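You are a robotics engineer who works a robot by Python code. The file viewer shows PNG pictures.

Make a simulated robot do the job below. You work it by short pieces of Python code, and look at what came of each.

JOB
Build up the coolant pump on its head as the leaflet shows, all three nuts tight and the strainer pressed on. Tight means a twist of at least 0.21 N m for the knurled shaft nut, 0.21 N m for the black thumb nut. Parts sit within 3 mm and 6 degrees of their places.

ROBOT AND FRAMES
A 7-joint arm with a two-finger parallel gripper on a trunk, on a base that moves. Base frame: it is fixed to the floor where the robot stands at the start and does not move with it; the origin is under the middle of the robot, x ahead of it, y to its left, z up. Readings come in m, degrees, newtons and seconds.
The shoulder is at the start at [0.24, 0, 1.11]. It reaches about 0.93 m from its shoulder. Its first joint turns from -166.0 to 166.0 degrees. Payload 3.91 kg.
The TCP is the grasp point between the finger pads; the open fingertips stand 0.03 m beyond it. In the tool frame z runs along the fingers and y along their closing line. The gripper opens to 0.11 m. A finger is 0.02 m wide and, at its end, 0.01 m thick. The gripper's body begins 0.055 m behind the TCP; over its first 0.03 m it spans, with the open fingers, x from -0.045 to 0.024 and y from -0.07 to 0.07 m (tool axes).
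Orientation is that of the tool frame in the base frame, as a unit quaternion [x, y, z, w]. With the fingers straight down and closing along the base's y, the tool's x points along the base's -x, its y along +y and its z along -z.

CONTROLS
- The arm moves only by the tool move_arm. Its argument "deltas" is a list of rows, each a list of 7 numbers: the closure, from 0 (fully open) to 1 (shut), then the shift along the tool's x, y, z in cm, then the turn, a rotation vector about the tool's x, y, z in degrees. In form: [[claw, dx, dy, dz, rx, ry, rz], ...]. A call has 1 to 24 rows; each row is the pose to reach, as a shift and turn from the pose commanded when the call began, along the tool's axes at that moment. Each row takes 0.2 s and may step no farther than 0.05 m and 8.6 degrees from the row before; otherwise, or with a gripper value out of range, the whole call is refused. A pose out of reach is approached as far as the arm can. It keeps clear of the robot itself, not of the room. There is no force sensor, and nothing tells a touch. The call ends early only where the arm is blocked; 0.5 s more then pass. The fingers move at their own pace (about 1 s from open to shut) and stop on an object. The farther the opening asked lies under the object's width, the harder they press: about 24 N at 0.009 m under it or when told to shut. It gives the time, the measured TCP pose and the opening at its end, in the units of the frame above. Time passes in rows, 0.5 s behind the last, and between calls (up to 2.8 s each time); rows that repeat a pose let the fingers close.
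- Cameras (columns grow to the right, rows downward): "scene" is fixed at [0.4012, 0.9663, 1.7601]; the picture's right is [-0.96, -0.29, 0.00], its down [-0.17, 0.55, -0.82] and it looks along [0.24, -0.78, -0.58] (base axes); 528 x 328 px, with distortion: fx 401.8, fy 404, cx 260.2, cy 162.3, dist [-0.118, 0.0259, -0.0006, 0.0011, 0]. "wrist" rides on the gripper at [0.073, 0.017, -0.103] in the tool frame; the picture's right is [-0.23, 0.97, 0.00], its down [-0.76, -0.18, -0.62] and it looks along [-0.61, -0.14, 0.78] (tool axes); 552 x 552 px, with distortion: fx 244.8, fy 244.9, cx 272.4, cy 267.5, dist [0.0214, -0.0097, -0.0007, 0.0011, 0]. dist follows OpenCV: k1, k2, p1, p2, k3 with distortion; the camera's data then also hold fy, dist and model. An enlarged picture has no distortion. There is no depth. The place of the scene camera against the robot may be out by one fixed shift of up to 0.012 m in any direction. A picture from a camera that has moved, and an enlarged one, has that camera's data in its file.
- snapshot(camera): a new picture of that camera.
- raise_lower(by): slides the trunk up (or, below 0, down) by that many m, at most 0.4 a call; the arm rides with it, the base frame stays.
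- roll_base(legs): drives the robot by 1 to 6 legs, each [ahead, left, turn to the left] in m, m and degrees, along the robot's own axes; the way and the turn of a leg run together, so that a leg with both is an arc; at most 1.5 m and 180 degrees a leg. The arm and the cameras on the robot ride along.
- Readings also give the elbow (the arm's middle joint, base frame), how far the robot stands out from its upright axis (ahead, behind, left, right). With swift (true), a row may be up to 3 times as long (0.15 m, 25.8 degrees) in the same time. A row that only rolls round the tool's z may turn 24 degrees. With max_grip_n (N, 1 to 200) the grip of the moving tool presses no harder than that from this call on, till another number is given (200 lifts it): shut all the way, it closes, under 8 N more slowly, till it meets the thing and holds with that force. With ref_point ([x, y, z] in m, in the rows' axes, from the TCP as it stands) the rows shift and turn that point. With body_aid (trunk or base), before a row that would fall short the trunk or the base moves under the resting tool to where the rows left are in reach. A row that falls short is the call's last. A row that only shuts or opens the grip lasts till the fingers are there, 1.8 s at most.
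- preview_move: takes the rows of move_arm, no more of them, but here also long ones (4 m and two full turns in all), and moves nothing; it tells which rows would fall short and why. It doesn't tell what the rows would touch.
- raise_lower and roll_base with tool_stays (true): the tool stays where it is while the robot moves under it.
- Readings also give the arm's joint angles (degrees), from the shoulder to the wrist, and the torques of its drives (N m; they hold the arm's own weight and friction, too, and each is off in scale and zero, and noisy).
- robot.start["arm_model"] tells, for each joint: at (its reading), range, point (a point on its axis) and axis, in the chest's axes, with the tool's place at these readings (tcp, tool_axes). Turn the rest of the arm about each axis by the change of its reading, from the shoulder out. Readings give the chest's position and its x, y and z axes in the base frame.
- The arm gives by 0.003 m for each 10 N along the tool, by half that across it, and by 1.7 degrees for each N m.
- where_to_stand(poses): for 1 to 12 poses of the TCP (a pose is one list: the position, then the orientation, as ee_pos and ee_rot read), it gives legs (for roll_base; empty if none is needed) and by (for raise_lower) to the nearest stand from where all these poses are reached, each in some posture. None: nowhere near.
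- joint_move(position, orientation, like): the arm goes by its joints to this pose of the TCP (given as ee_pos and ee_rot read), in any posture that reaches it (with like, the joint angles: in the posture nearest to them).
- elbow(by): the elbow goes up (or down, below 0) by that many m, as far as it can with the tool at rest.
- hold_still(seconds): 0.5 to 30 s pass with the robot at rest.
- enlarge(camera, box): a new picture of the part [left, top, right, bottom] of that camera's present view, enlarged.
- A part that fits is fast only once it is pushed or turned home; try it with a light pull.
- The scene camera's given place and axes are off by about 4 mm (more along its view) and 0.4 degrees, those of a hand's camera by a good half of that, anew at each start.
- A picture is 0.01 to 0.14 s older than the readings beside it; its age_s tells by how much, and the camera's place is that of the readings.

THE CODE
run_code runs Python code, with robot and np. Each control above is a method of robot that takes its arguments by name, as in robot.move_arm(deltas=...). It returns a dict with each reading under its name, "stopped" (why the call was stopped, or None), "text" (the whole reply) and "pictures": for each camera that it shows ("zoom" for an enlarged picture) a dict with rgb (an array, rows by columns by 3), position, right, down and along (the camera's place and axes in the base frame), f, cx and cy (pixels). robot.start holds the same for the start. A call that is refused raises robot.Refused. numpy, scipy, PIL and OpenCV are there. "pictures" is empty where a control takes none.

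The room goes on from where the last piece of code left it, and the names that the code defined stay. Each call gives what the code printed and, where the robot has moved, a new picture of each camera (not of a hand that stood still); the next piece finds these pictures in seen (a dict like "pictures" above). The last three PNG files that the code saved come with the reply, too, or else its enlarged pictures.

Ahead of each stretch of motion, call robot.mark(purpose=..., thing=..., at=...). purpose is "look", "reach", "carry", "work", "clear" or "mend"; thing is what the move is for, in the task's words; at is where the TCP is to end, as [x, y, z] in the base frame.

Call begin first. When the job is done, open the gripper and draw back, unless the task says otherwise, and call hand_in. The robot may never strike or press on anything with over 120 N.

Request:
begin()

```text
The code runs in /workdir/runs/start0.
clock: 0.0
ee_pos: [0.2852, -0.3888, 1.1809]
ee_rot: [0.0, 1.0, 0.001, 0.0]
opening: 0.1101
joint angles: [23.5, 110.4, 60.6, 108.4, 59.7, 109.0, 37.5]
joint torques: [-0.3, 12.63, -8.8, -3.92, -0.02, -0.18, -0.16]
elbow: [0.5279, -0.1599, 1.251]
trunk travel left (down, up): [-0.625, 0.057]
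robot x, y, heading: [0.0022, -0.0035, -0.1]
stands out: [0.601, 0.34, 0.34, 0.458]
chest position: [0.1402, -0.0005, 1.1096]
chest axes: [[1.0, 0.0, 0.0], [0.0, 1.0, 0.0], [0.0, 0.0, 1.0]]
at 0 s; pictures: scene, wrist
```

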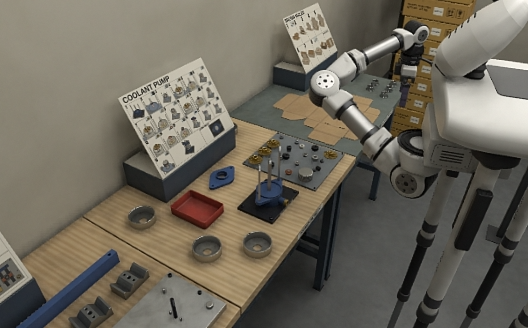

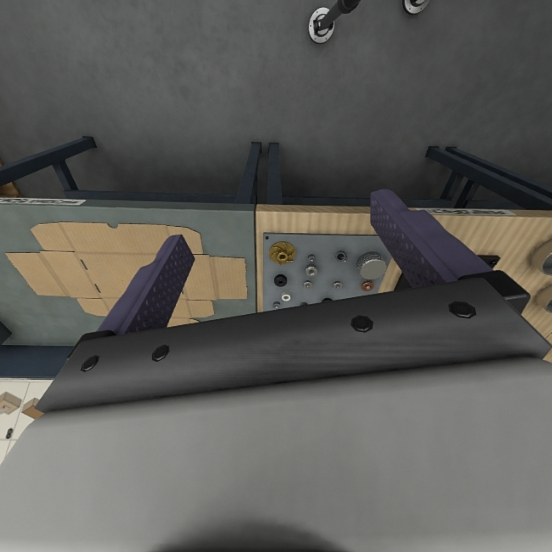

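```python
from PIL import Image
print(robot.start.keys())
for k,v in robot.start.items():
    if k not in('pictures','text'): print(k,v)
for c,p in robot.start['pictures'].items():
    print(c,{k:v for k,v in p.items() if k!='rgb'})
def sv(p,name,scale=1):
    im=Image.fromarray(p['rgb'] if isinstance(p,dict) else p)
    if scale!=1: im=im.resize((int(im.width*scale),int(im.height*scale)),Image.LANCZOS)
    im.save(name)
r=robot.enlarge(camera='scene',box=[115,50,245,185]); z1=r['pictures']['zoom']; print(z1['rgb'].shape, r['text']); sv(z1,'a.png')
r=robot.enlarge(camera='scene',box=[235,120,350,230]); z2=r['pictures']['zoom']; sv(z2,'b.png')
r=robot.enlarge(camera='scene',box=[120,155,300,275]); z3=r['pictures']['zoom']; sv(z3,'c.png')
```

```text
dict_keys(['stopped', 'text', 'clock', 'ee_pos', 'ee_rot', 'opening', 'joint angles', 'joint torques', 'elbow', 'trunk travel left (down, up)', 'robot x, y, heading', 'stands out', 'chest position', 'chest axes', 'pictures', 'arm_model'])
stopped None
clock 0.0
ee_pos [0.2852, -0.3888, 1.1809]
ee_rot [0.0, 1.0, 0.001, 0.0]
opening 0.1101
joint angles [23.5, 110.4, 60.6, 108.4, 59.7, 109.0, 37.5]
joint torques [-0.3, 12.63, -8.8, -3.92, -0.02, -0.18, -0.16]
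elbow [0.5279, -0.1599, 1.251]
trunk travel left (down, up) [-0.625, 0.057]
robot x, y, heading [0.0022, -0.0035, -0.1]
stands out [0.601, 0.34, 0.34, 0.458]
chest position [0.1402, -0.0005, 1.1096]
chest axes [[1.0, 0.0, 0.0], [0.0, 1.0, 0.0], [0.0, 0.0, 1.0]]
arm_model {'at': [23.53, 110.38, 60.62, 108.41, 59.75, 109.04, 37.49], 'range': [[-164.0, 164.0], [-66.0, 124.0], [-147.0, 147.0], [2.0, 147.0], [-164.0, 164.0], [-115.0, 115.0], [-172.0, 172.0]], 'point': [[0.1, 0.0, 0.1], [0.1, 0.0, 0.0], [0.1928, -0.0404, 0.0376], [0.3916, -0.1605, 0.1416], [0.3283, -0.2474, 0.196], [0.1447, -0.3882, 0.2759], [0.1447, -0.3882, 0.2059]], 'axis': [[0.0, 0.0, -1.0], [-0.3993, -0.9168, 0.0], [0.8594, -0.3743, 0.3483], [0.0823, -0.571, -0.8168], [-0.7501, -0.5751, 0.3265], [0.6083, -0.7937, -0.0006], [-0.0005, 0.0004, -1.0]], 'slides': [False, False, False, False, False, False, False], 'tcp': [0.1446, -0.3881, 0.0709], 'tool_axes': [[-1.0, 0.0004, 0.0005], [0.0004, 1.0, 0.0004], [-0.0005, 0.0004, -1.0]]}
scene {'position': array([0.4012, 0.9663, 1.7601]), 'right': array([-0.9557, -0.2942,  0.    ]), 'down': array([-0.1692,  0.5498, -0.818 ]), 'along': array([ 0.2407, -0.7818, -0.5752]), 'f': 401.8, 'cx': 260.2, 'cy': 162.3, 'fy': 404.0, 'dist': array([-0.118 ,  0.0259, -0.0006,  0.0011,  0.    ]), 'model': 'radial', 'age_s': 0.044}
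wrist {'position': array([ 0.2119, -0.3719,  1.2828]), 'right': array([ 2.275e-01,  9.738e-01, -3.000e-04]), 'down': array([ 0.7618, -0.1778,  0.6229]), 'along': array([ 0.6066, -0.142 , -0.7822]), 'f': 244.8, 'cx': 272.4, 'cy': 267.5, 'fy': 244.9, 'dist': array([ 0.0214, -0.0097, -0.0007,  0.0011,  0.    ]), 'model': 'radial', 'age_s': 0.045}
(328, 528, 3) 2.39 times; it has an f, cx and cy of its own
at 0 s; pictures: a.png, b.png, c.png
```

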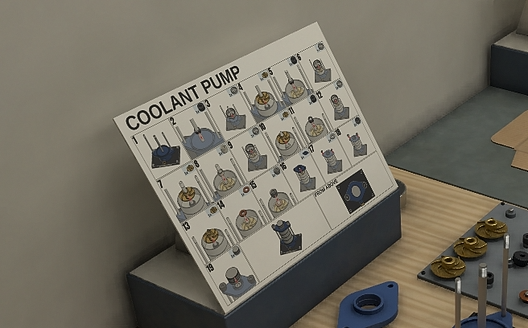

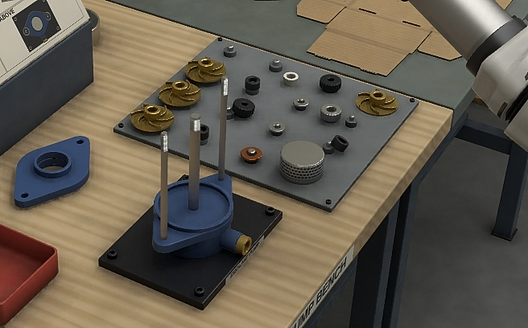

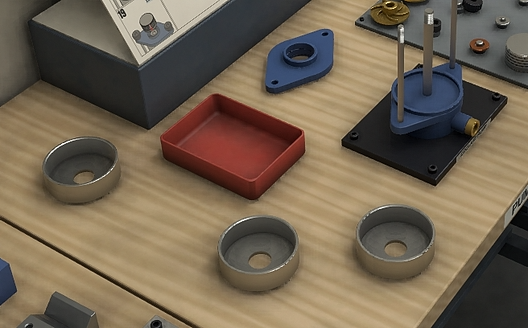

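```python
def zoom(cam,box,name=None,scale=1):
    r=robot.enlarge(camera=cam,box=box); z=r['pictures']['zoom']
    if name: sv(z,name,scale)
    return z
z=zoom('scene',[120,75,190,120],'a.png',2); print({k:v for k,v in z.items() if k!='rgb'})
zoom('scene',[160,58,230,103],'b.png',2)
zoom('scene',[135,105,205,150],'c.png',2)
```

```text
{'position': array([0.4012, 0.9663, 1.7601]), 'right': array([-0.9557, -0.2942,  0.    ]), 'down': array([-0.1692,  0.5498, -0.818 ]), 'along': array([ 0.2407, -0.7818, -0.5752]), 'f': 2844.8, 'cx': 1020.9, 'cy': 627.3, 'age_s': 0.044}
at 0 s; pictures: a.png, b.png, c.png
```

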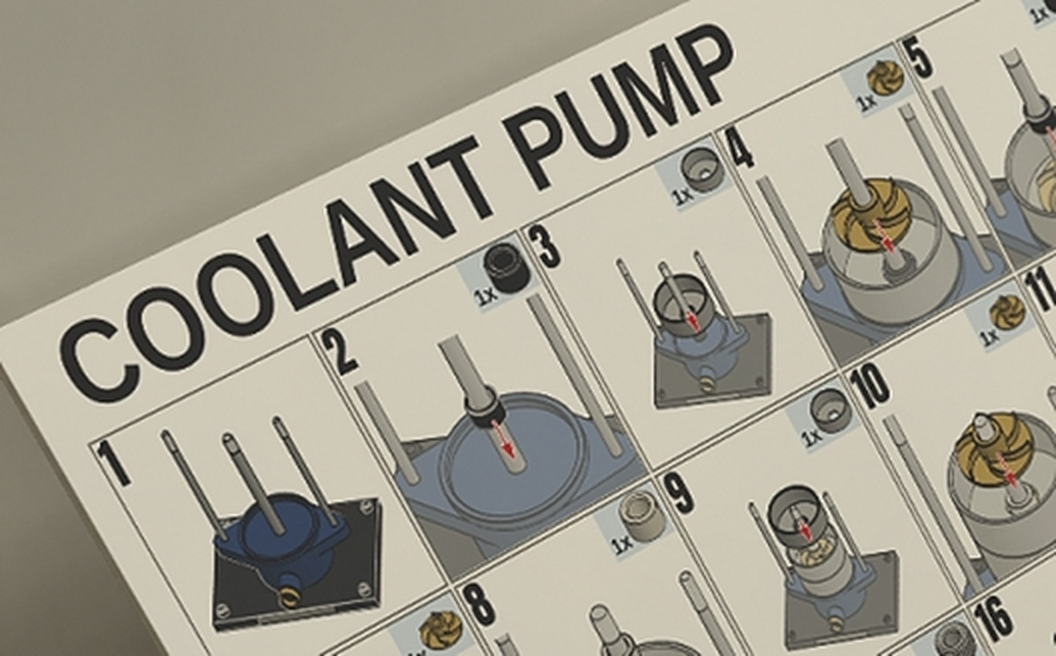

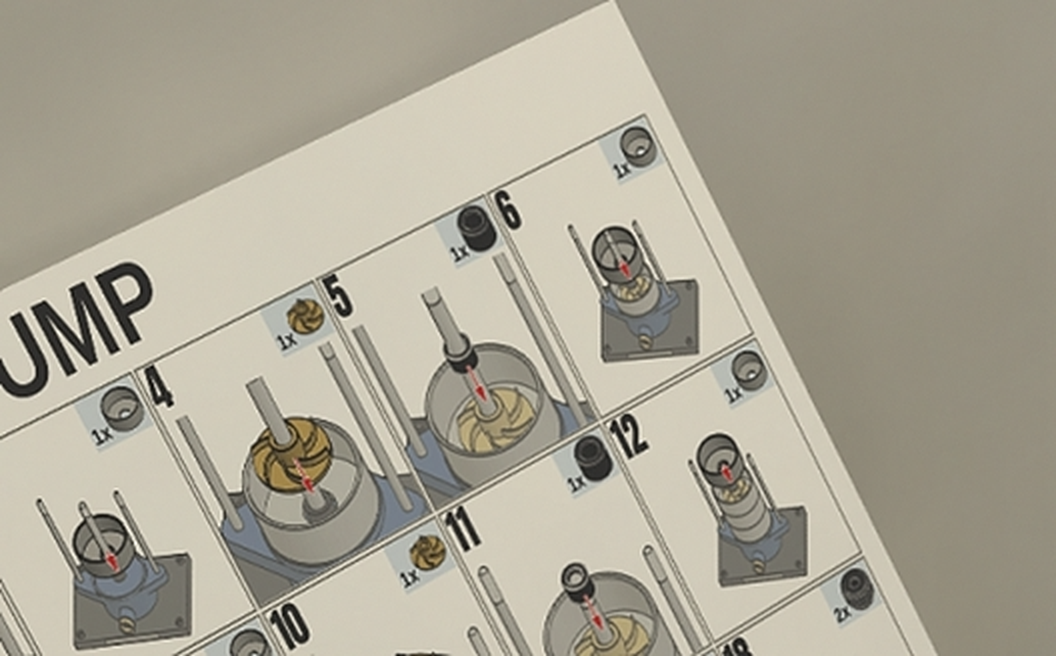

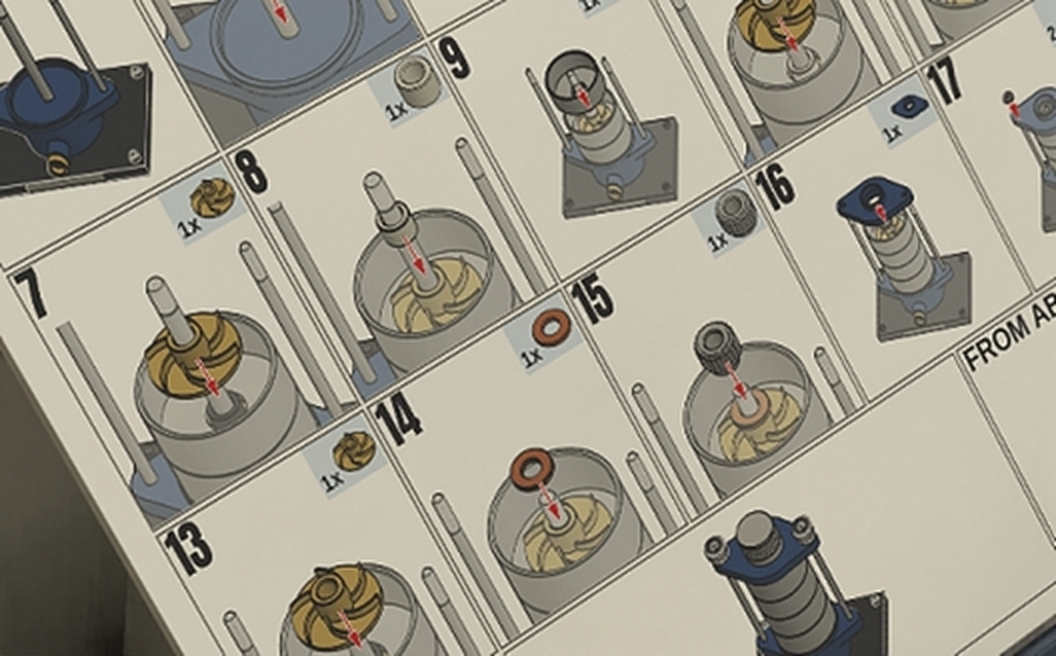

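```python
import cv2
def mosaic(cam,box,f=None,step=(70,42)):
    # mosaic in undistorted pinhole
    zs=[]
    for x in np.arange(box[0],box[2],step[0]):
        for y in np.arange(box[1],box[3],step[1]):
            zs.append(zoom(cam,[int(x),int(y),int(x)+88,int(y)+54]))
    return zs
def K_(z): return np.array([[z['f'],0,z['cx']],[0,z.get('fy',z['f']),z['cy']],[0,0,1.]])
def warp_multi(zs,Hn,size):
    # Hn: output px -> normalised cam coords
    acc=np.zeros((size[1],size[0],3));w=np.zeros((size[1],size[0],1))
    for z in zs:
        H=K_(z)@Hn
        im=cv2.warpPerspective(z['rgb'].astype(np.float32),H,size,flags=cv2.INTER_CUBIC|cv2.WARP_INVERSE_MAP)
        h,wd=z['rgb'].shape[:2]
        yy,xx=np.mgrid[:h,:wd]; m=np.clip(np.minimum(np.minimum(xx,wd-1-xx),np.minimum(yy,h-1-yy))-3,0,30).astype(np.float32)
        mm=cv2.warpPerspective(m,H,size,flags=cv2.INTER_LINEAR|cv2.WARP_INVERSE_MAP)[...,None]
        acc+=im*mm;w+=mm
    return np.clip(acc/np.maximum(w,1e-6),0,255).astype(np.uint8)
zsL=mosaic('scene',[110,50,240,180])
pts=np.array([[113,120],[317,22],[397,187],[224,316]],float)
n=(pts-[z1['cx'],z1['cy']])/z1['f']
W,Hh=2000,1500
Hn=cv2.getPerspectiveTransform(np.float32([[0,0],[W,0],[W,Hh],[0,Hh]]),np.float32(n))
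L=warp_multi(zsL,Hn,(W,Hh))
sv(L[150:900,:1030],'a.png');sv(L[150:900,970:],'b.png');sv(L[750:,:],'c.png',0.8)
```

```text
at 0 s; pictures: a.png, b.png, c.png
```

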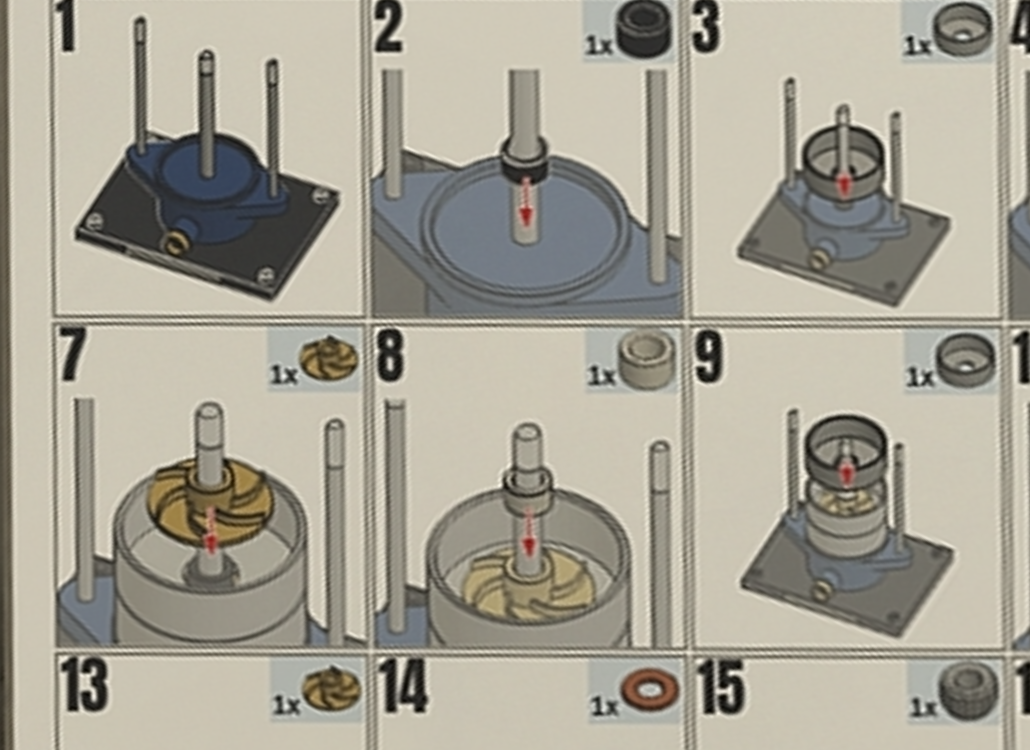

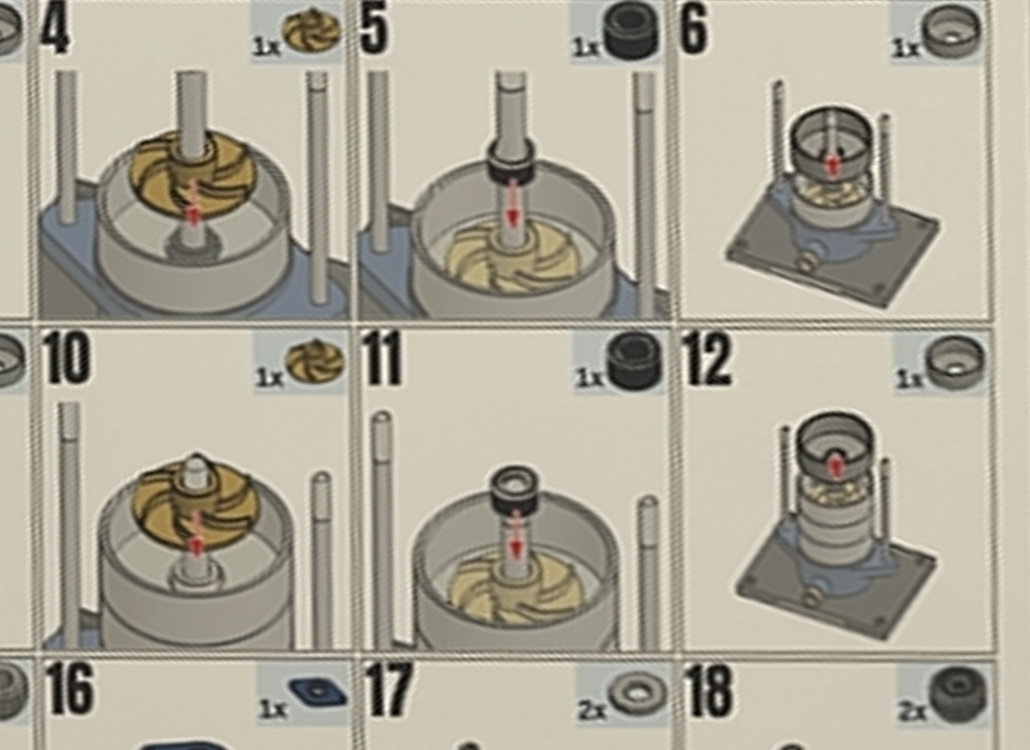

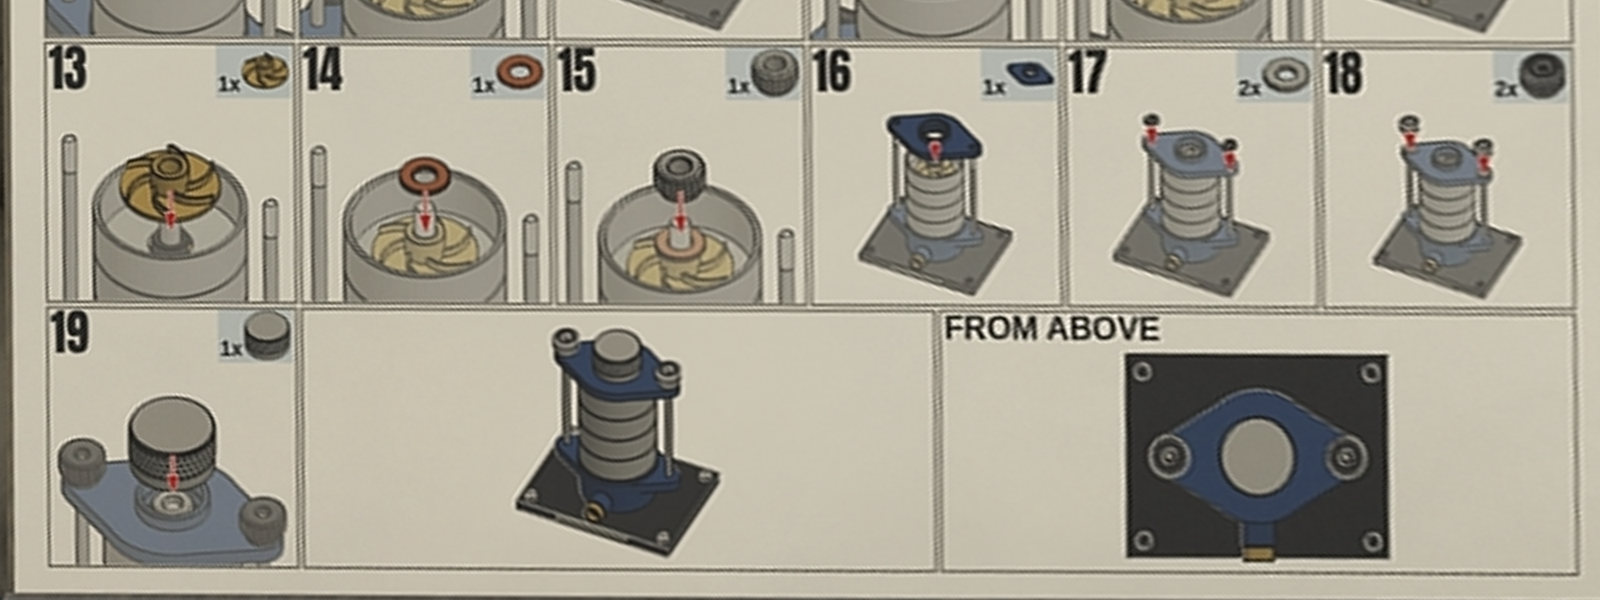

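```python
zA=zoom('scene',[240,128,328,182],'a.png',2)
zB=zoom('scene',[270,135,358,195],'b.png',2)
zC=zoom('scene',[222,140,320,228],'c.png',2.5)
print(zA['f'],zB['f'],zC['f'])
```

```text
2403.6 2194.2 1500.9
at 0 s; pictures: a.png, b.png, c.png
```

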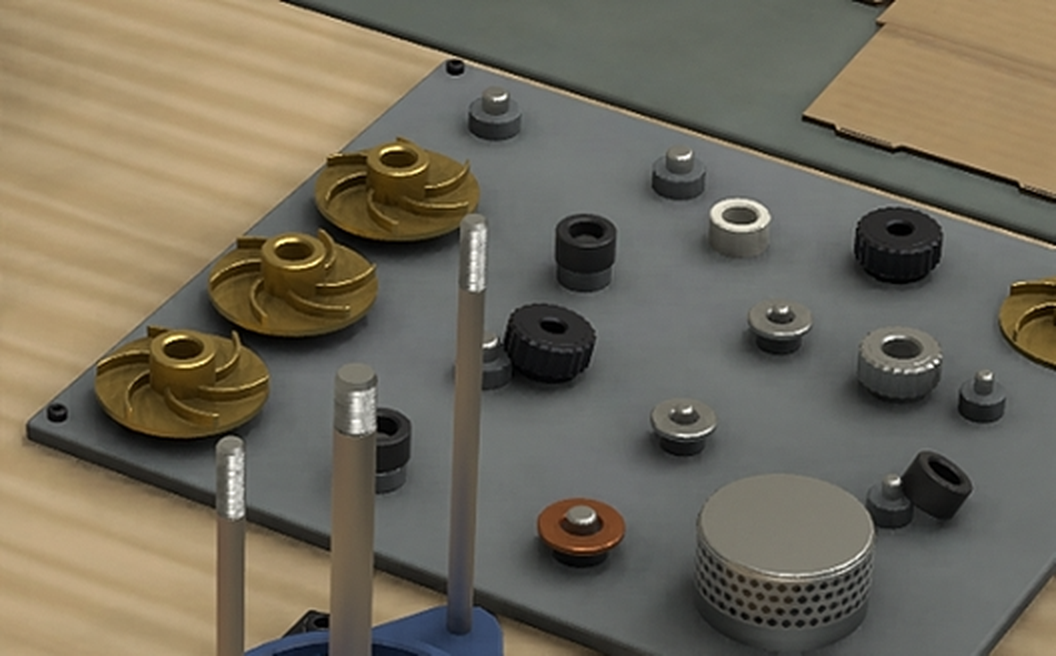

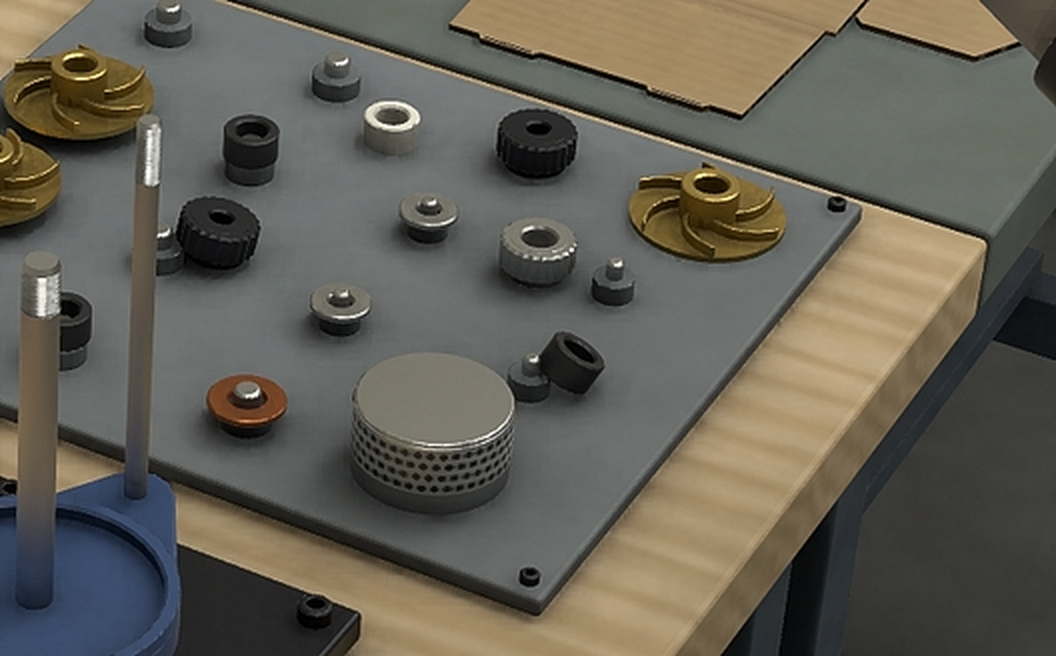

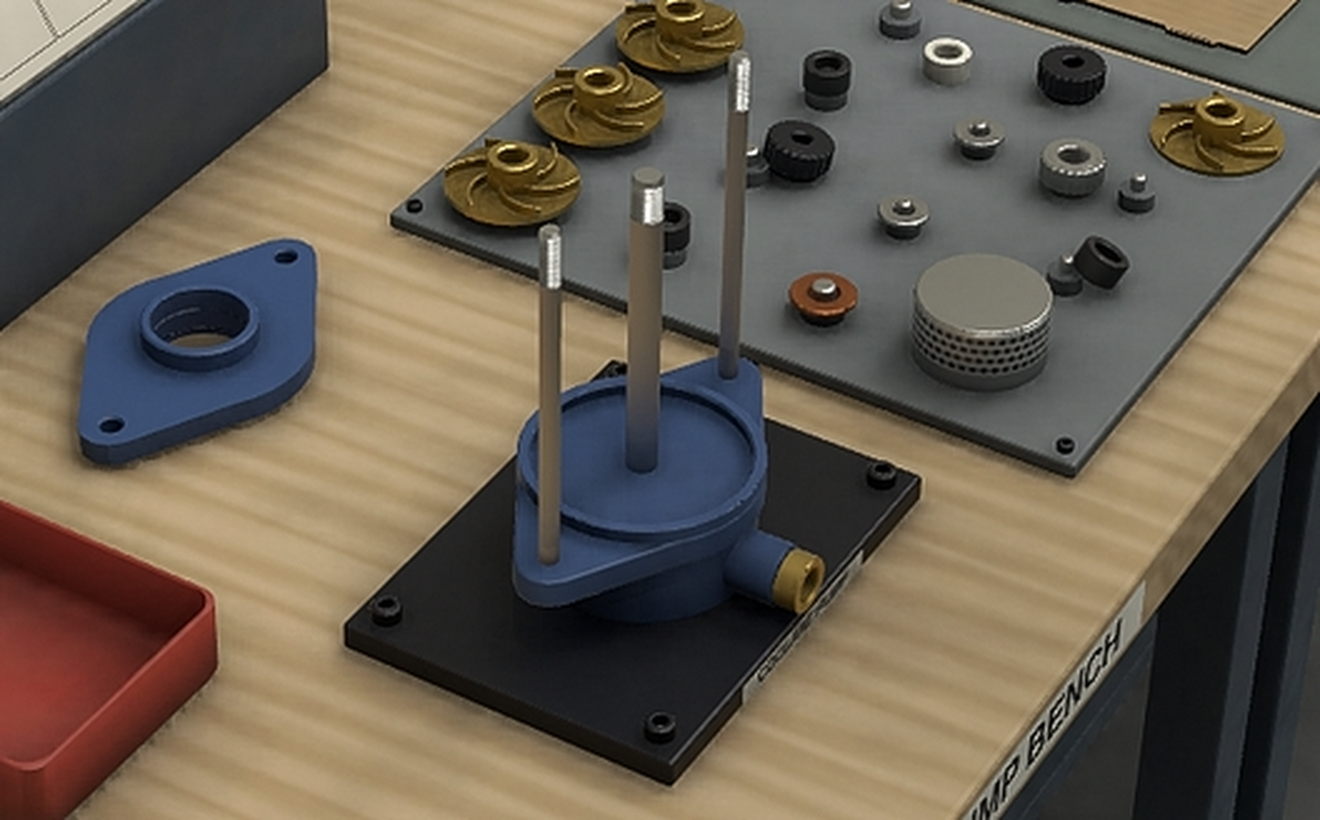

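```python
wA=zoom('wrist',[255,225,347,317],'a.png',2)
wB=zoom('wrist',[315,225,407,317],'b.png',2)
zD=zoom('scene',[190,105,278,160],'c.png',2)
```

```text
at 0 s; pictures: a.png, b.png, c.png
```

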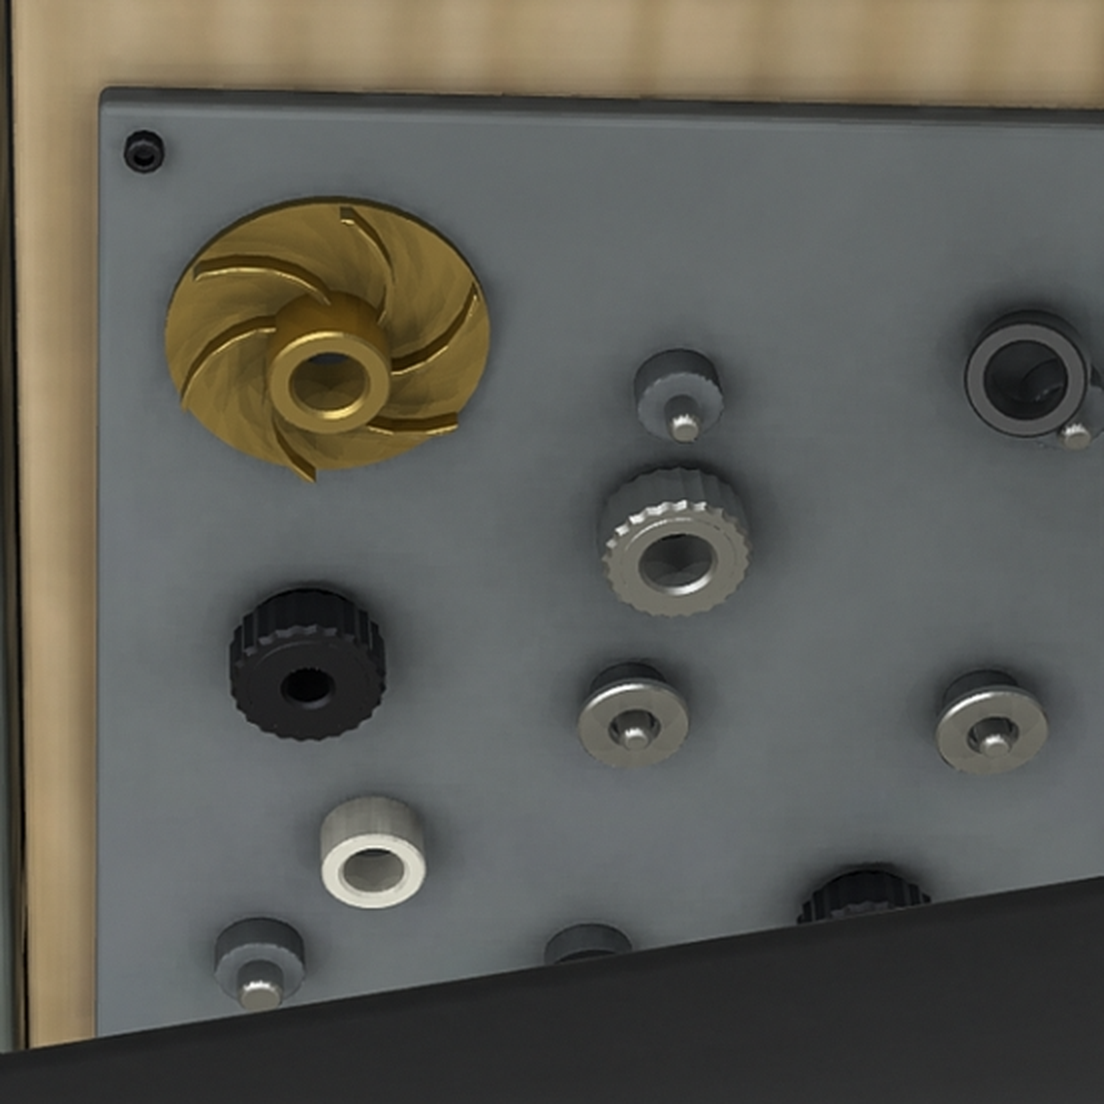

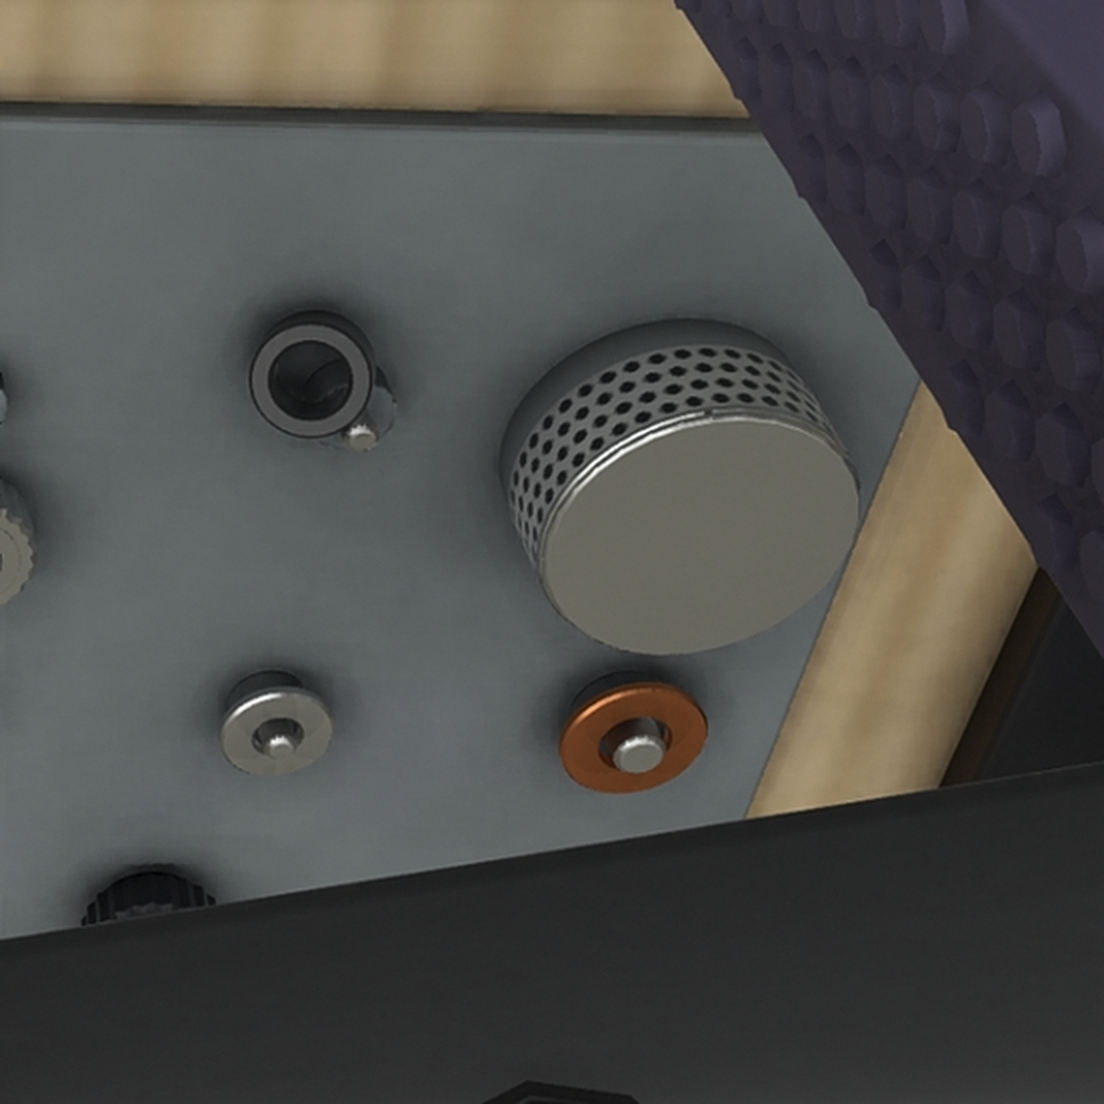

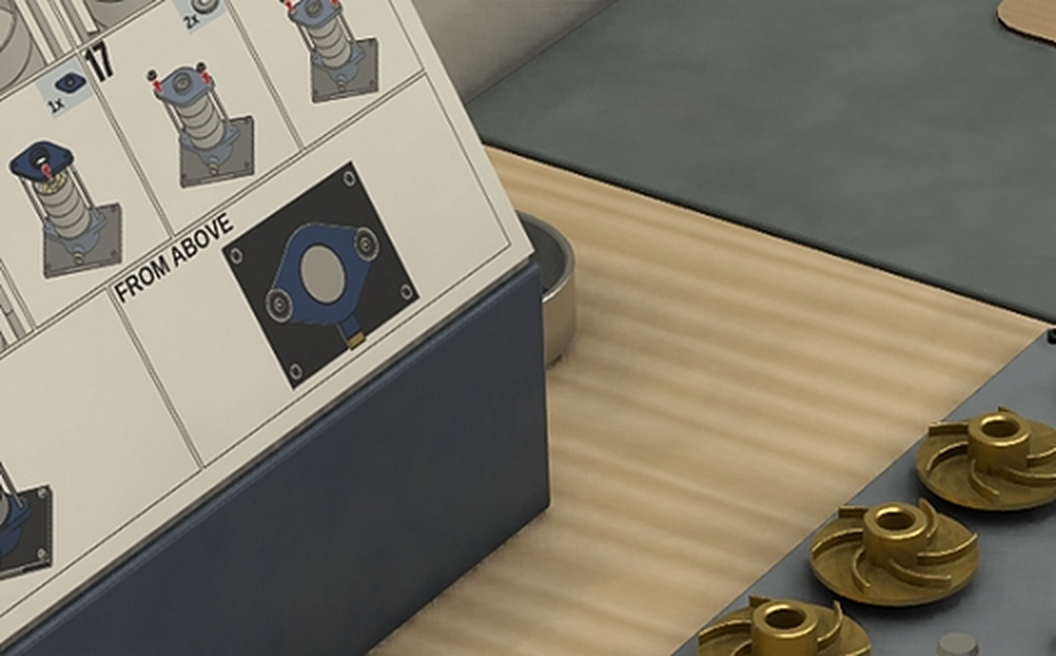

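```python
from scipy.spatial.transform import Rotation as Rot
from scipy.optimize import least_squares
np.set_printoptions(precision=4,suppress=True,linewidth=160)
def Rcam(p):
    R=np.array([p['right'],p['down'],p['along']],float).T
    u,s,vt=np.linalg.svd(R); return u@vt
def ray(p,uv,scale=1):
    uv=(np.array(uv,float)+0.5)/scale-0.5
    if p.get('dist') is not None:
        n=cv2.undistortPoints(uv.reshape(1,1,2),K_(p),np.array(p['dist'])).ravel()
    else: n=(uv-[p['cx'],p['cy']])/p['f']
    d=Rcam(p)@np.array([n[0],n[1],1.]); return np.array(p['position'],float),d/np.linalg.norm(d)
def proj(p,X,scale=1):
    X=np.atleast_2d(X); c=(X-np.array(p['position']))@Rcam(p)
    if p.get('dist') is not None:
        uv=cv2.projectPoints(c.reshape(-1,1,3),np.zeros(3),np.zeros(3),K_(p),np.array(p['dist']))[0].reshape(-1,2)
    else: uv=c[:,:2]/c[:,2:]*p['f']+[p['cx'],p['cy']]
    return (uv+0.5)*scale-0.5
def onz(p,uv,z,scale=1):
    o,d=ray(p,uv,scale); return o+d*(z-o[2])/d[2]
def tri(rays):
    A=np.zeros((3,3));b=np.zeros(3)
    for o,d in rays:
        M=np.eye(3)-np.outer(d,d);A+=M;b+=M@o
    X=np.linalg.solve(A,b); return X,[np.linalg.norm(np.cross(X-o,d)) for o,d in rays]
P={'imp4 top':((zB,(709,184)),(wA,(329,382))),
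'screw':((zB,(837,201)),(wA,(143,155))),
'knurl top':((zB,(539,236)),(wA,(677,563))),
'tn1 top':((zB,(538,128)),(wA,(308,686))),
'white top':((zB,(392,115)),(wA,(373,871))),
'w1 pin':((zB,(430,202)),(wA,(636,740))),
'w2 pin':((zB,(341,292)),(wA,(995,747))),
'peg':((zB,(616,262)),(wA,(684,432))),
'peg2':((zB,(337,58)),(wA,(260,996))),
'cu pin':((zB,(247,388)),(wB,(637,755))),
'strainer top':((zB,(433,398)),(wB,(699,536))),
'tilt top':((zB,(579,351)),(wB,(311,379))),
'corner':((zB,(861,209)),(wA,(101,106))),
}
for k,v in P.items():
    X,e=tri([ray(p,uv,2) for p,uv in v]); print(k,X,np.round(e,4))
```

```text
imp4 top [ 0.5257 -0.4234  0.8507] [0.0023 0.0023]
screw [ 0.4795 -0.447   0.837 ] [0.0024 0.0024]
knurl top [ 0.5799 -0.3672  0.8533] [0.0018 0.0018]
tn1 top [ 0.5948 -0.4418  0.852 ] [0.0011 0.0011]
white top [ 0.6511 -0.4397  0.8489] [0.0007 0.0007]
w1 pin [ 0.624  -0.3809  0.8517] [0.0009 0.0009]
w2 pin [ 0.6416 -0.3114  0.8531] [0.0015 0.0015]
peg [ 0.5504 -0.3618  0.8515] [0.0017 0.0017]
peg2 [ 0.68   -0.4704  0.8515] [0.0003 0.0003]
cu pin [ 0.6592 -0.2423  0.8545] [0.002 0.002]
strainer top [ 0.5923 -0.2361  0.8684] [0.0028 0.0028]
tilt top [ 0.5524 -0.3001  0.8529] [0.0025 0.0025]
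corner [ 0.4708 -0.4526  0.8318] [0.0021 0.0021]
at 0 s; pictures: none, as the robot has not moved
```

```python
S0=robot.start['pictures']['scene']
zt=0.827
for k,uv in {'plate c1':(347,645),'plate c2':(672,783),'plate c3':(920,493)}.items(): print(k,onz(zC,uv,zt,2.5))
for k,uv in {'plate c1':(347,626),'plate c2':(672,765),'plate c3':(920,478),'c4':(615,361)}.items(): print(k,onz(zC,uv,zt+0.010,2.5))
for z in (0.865,0.875,0.885):
    print(z,[onz(zC,uv,z,2.5) for uv in [(549,560),(641,465),(728,374)]])
print('cover',[onz(zC,uv,zt+0.012,2.5) for uv in [(111,425),(287,257)]])
for k,uv in {'cupA':(82,158),'cupB':(259,240),'cupC':(395,231)}.items(): print(k,onz(z3,uv,zt+0.028))
print('cupD',onz(zD,(574,270),zt+0.028,2))
print('stand',onz(zD,(549,507),zt,2),onz(z3,(148,129),zt),onz(z3,(42,79),zt))
print('red',[onz(z3,uv,zt+0.025) for uv in [(160,133),(214,94),(304,130),(256,178)]])
print('table',onz(zB,(985,240),zt,2),onz(S0,(243,308),zt),onz(S0,(84,215),zt))
for k,uv in {'imp1':(183,347),'imp2':(294,249),'imp3':(398,156),'sp1':(586,231),'sp2':(381,424),'tn2':(551,325)}.items(): print(k,onz(zA,uv,0.851,2))
```

```text
plate c1 [ 0.7839 -0.0095  0.827 ]
plate c2 [0.6489 0.0254 0.827 ]
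plate c3 [ 0.6001 -0.1586  0.827 ]
plate c1 [ 0.7833 -0.0089  0.837 ]
plate c2 [0.6487 0.0268 0.837 ]
plate c3 [ 0.6    -0.1555  0.837 ]
c4 [ 0.7342 -0.1922  0.837 ]
0.865 [array([ 0.7133, -0.0352,  0.865 ]), array([ 0.6964, -0.098 ,  0.865 ]), array([ 0.6796, -0.162 ,  0.865 ])]
0.875 [array([ 0.7099, -0.024 ,  0.875 ]), array([ 0.6931, -0.0861,  0.875 ]), array([ 0.6765, -0.1494,  0.875 ])]
0.885 [array([ 0.7064, -0.0128,  0.885 ]), array([ 0.6898, -0.0742,  0.885 ]), array([ 0.6734, -0.1368,  0.885 ])]
cover [array([ 0.9117, -0.0914,  0.839 ]), array([ 0.885 , -0.2179,  0.839 ])]
cupA [1.071  0.1365 0.855 ]
cupB [0.8081 0.1981 0.855 ]
cupC [0.6654 0.1397 0.855 ]
cupD [ 0.9556 -0.4918  0.855 ]
stand [ 0.9245 -0.3763  0.827 ] [1.0384 0.0358 0.827 ] [ 1.2304 -0.016   0.827 ]
red [array([1.003 , 0.0631, 0.852 ]), array([ 0.9712, -0.0289,  0.852 ]), array([0.8299, 0.0038, 0.852 ]), array([0.8532, 0.1032, 0.852 ])]
table [ 0.4256 -0.4549  0.827 ] [0.6362 0.3613 0.827 ] [1.2848 0.1821 0.827 ]
imp1 [ 0.8123 -0.3018  0.851 ]
imp2 [ 0.7938 -0.3704  0.851 ]
imp3 [ 0.7758 -0.4393  0.851 ]
sp1 [ 0.7001 -0.4112  0.851 ]
sp2 [ 0.7366 -0.2782  0.851 ]
tn2 [ 0.6975 -0.3509  0.851 ]
at 0 s; pictures: none, as the robot has not moved
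```

```python
zG=zoom('scene',[365,35,453,110],'a.png',2.5)
zH1=zoom('scene',[224,140,312,194],'b.png',2.5)
zH2=zoom('scene',[224,172,312,226],'c.png',2.5)
```

```text
at 0 s; pictures: a.png, b.png, c.png
```

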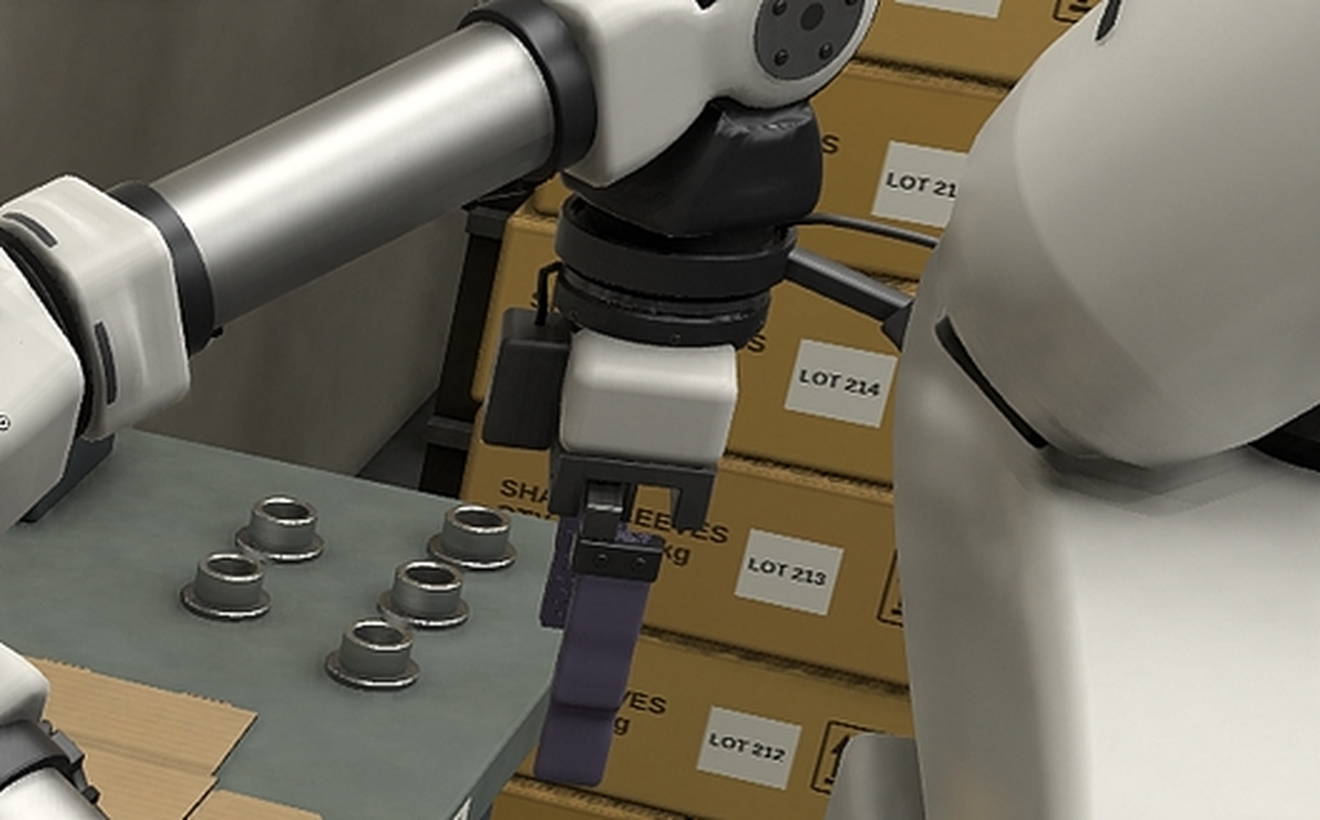

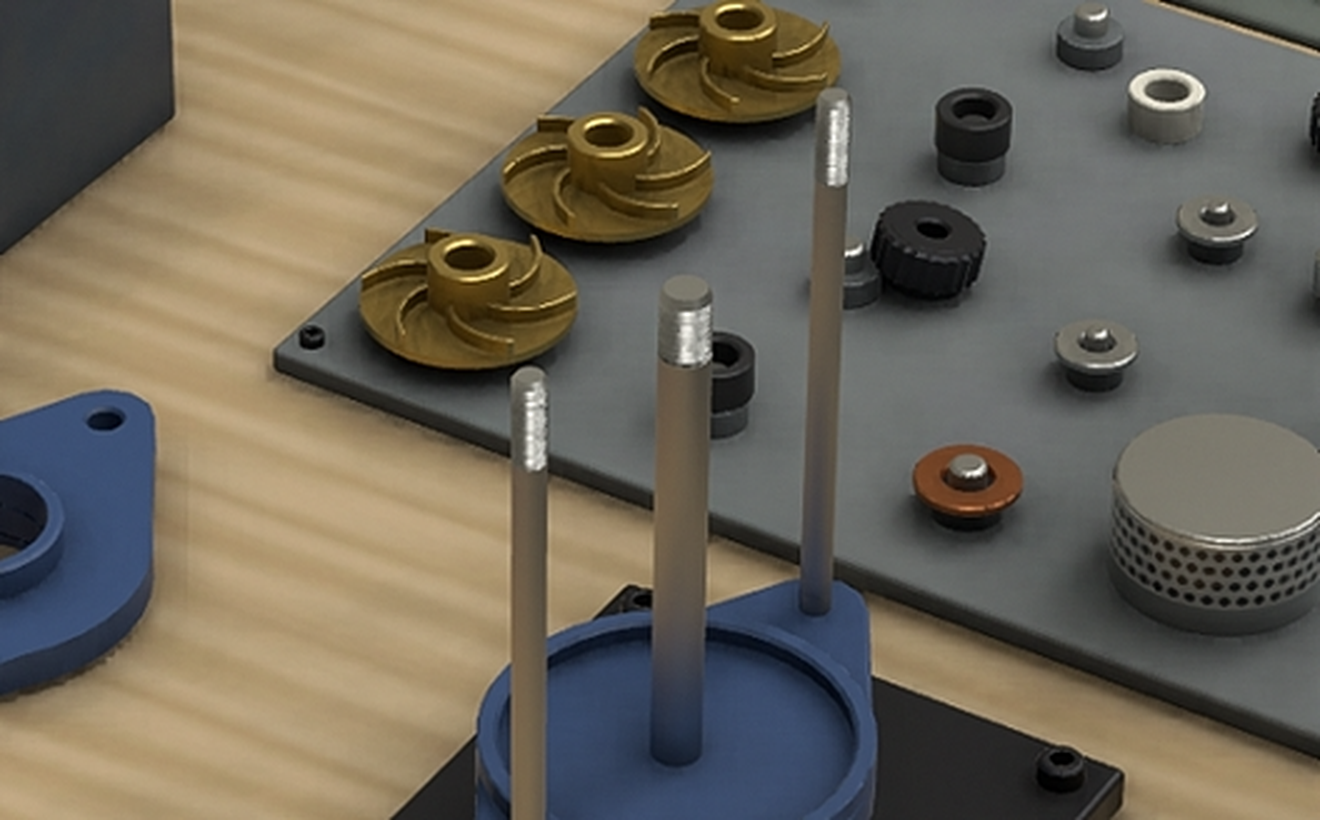

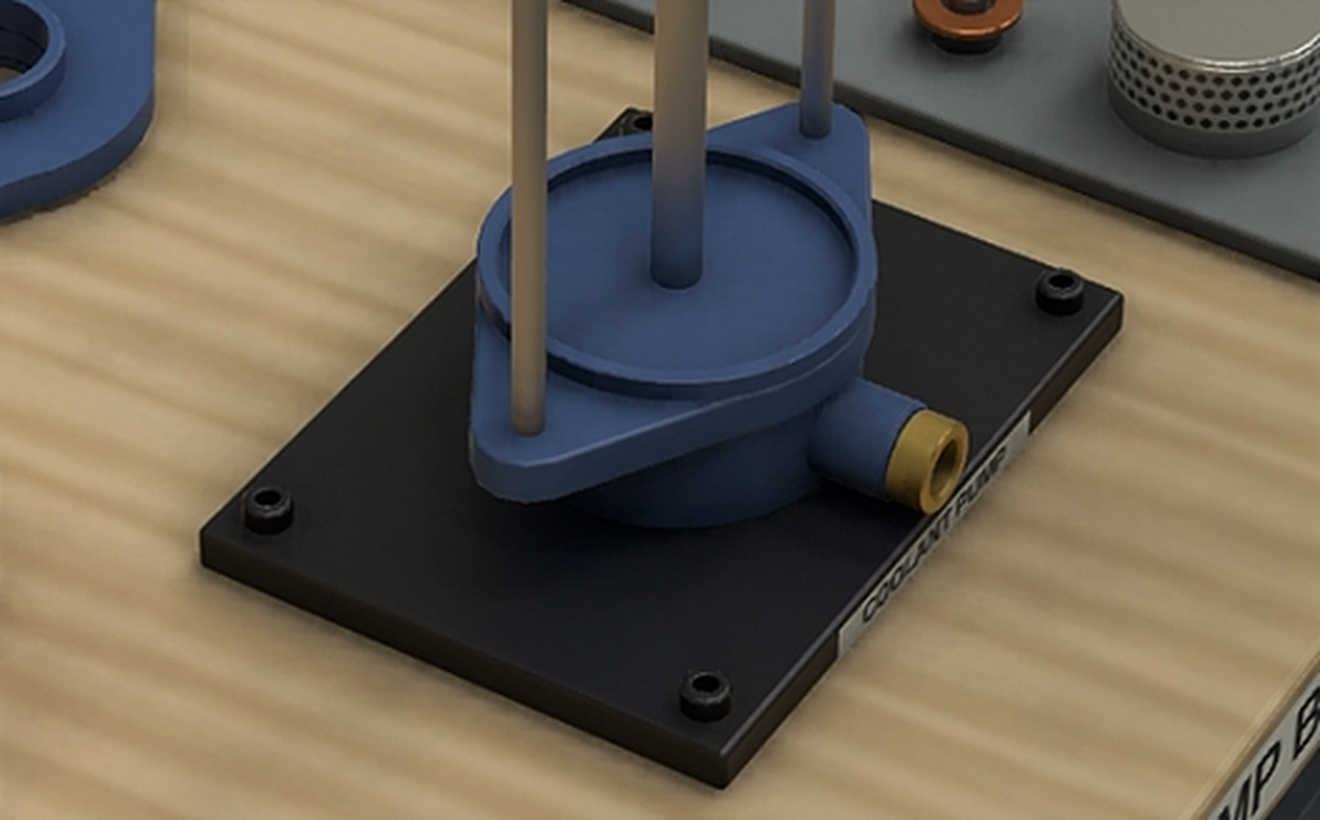

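```python
def height_at(p,uv,xy,scale=1):
    o,d=ray(p,uv,scale); t=((np.array(xy)-o[:2])@d[:2])/(d[:2]@d[:2]); X=o+d*t; return X
zh=0.877
b=[onz(zH2,uv,zh,2.5) for uv in [(528,425),(677,272),(816,127)]]
print(b,np.linalg.norm(b[0]-b[2]))
for bb,uv,uv2 in zip(b,[(529,375),(686,291),(833,96)],[(529,461),(685,350),(831,177)]): print(height_at(zH1,uv,bb[:2],2.5),height_at(zH1,uv2,bb[:2],2.5))
d=np.linalg.norm(b[1]+[0,0,.07]-zH1['position'])
pp=d/zH1['f']/2.5
print('shaft d',54*pp,'rod d',34*pp,'rim o',400*pp*1.03,'rim i',355*pp*1.03)
zc1=zoom('scene',[220,215,308,269],'a.png',2.5)
zc2=zoom('scene',[165,218,253,272],'b.png',2.5)
zc3=zoom('scene',[180,150,268,204],'c.png',2.5)
```

```text
[array([ 0.7092, -0.0224,  0.877 ]), array([ 0.6922, -0.0849,  0.877 ]), array([ 0.6755, -0.148 ,  0.877 ])] 0.12996960346524564
[ 0.7087 -0.0226  1.0229] [ 0.7088 -0.0226  1.0004]
[ 0.6919 -0.085   1.0067] [ 0.6919 -0.085   0.9907]
[ 0.6755 -0.148   1.0221] [ 0.6754 -0.148   1.0001]
shaft d 0.012213793160665735 rod d 0.007690166064122869 rim o 0.093186718188783 rim i 0.08270321239254493
at 0 s; pictures: a.png, b.png, c.png
```

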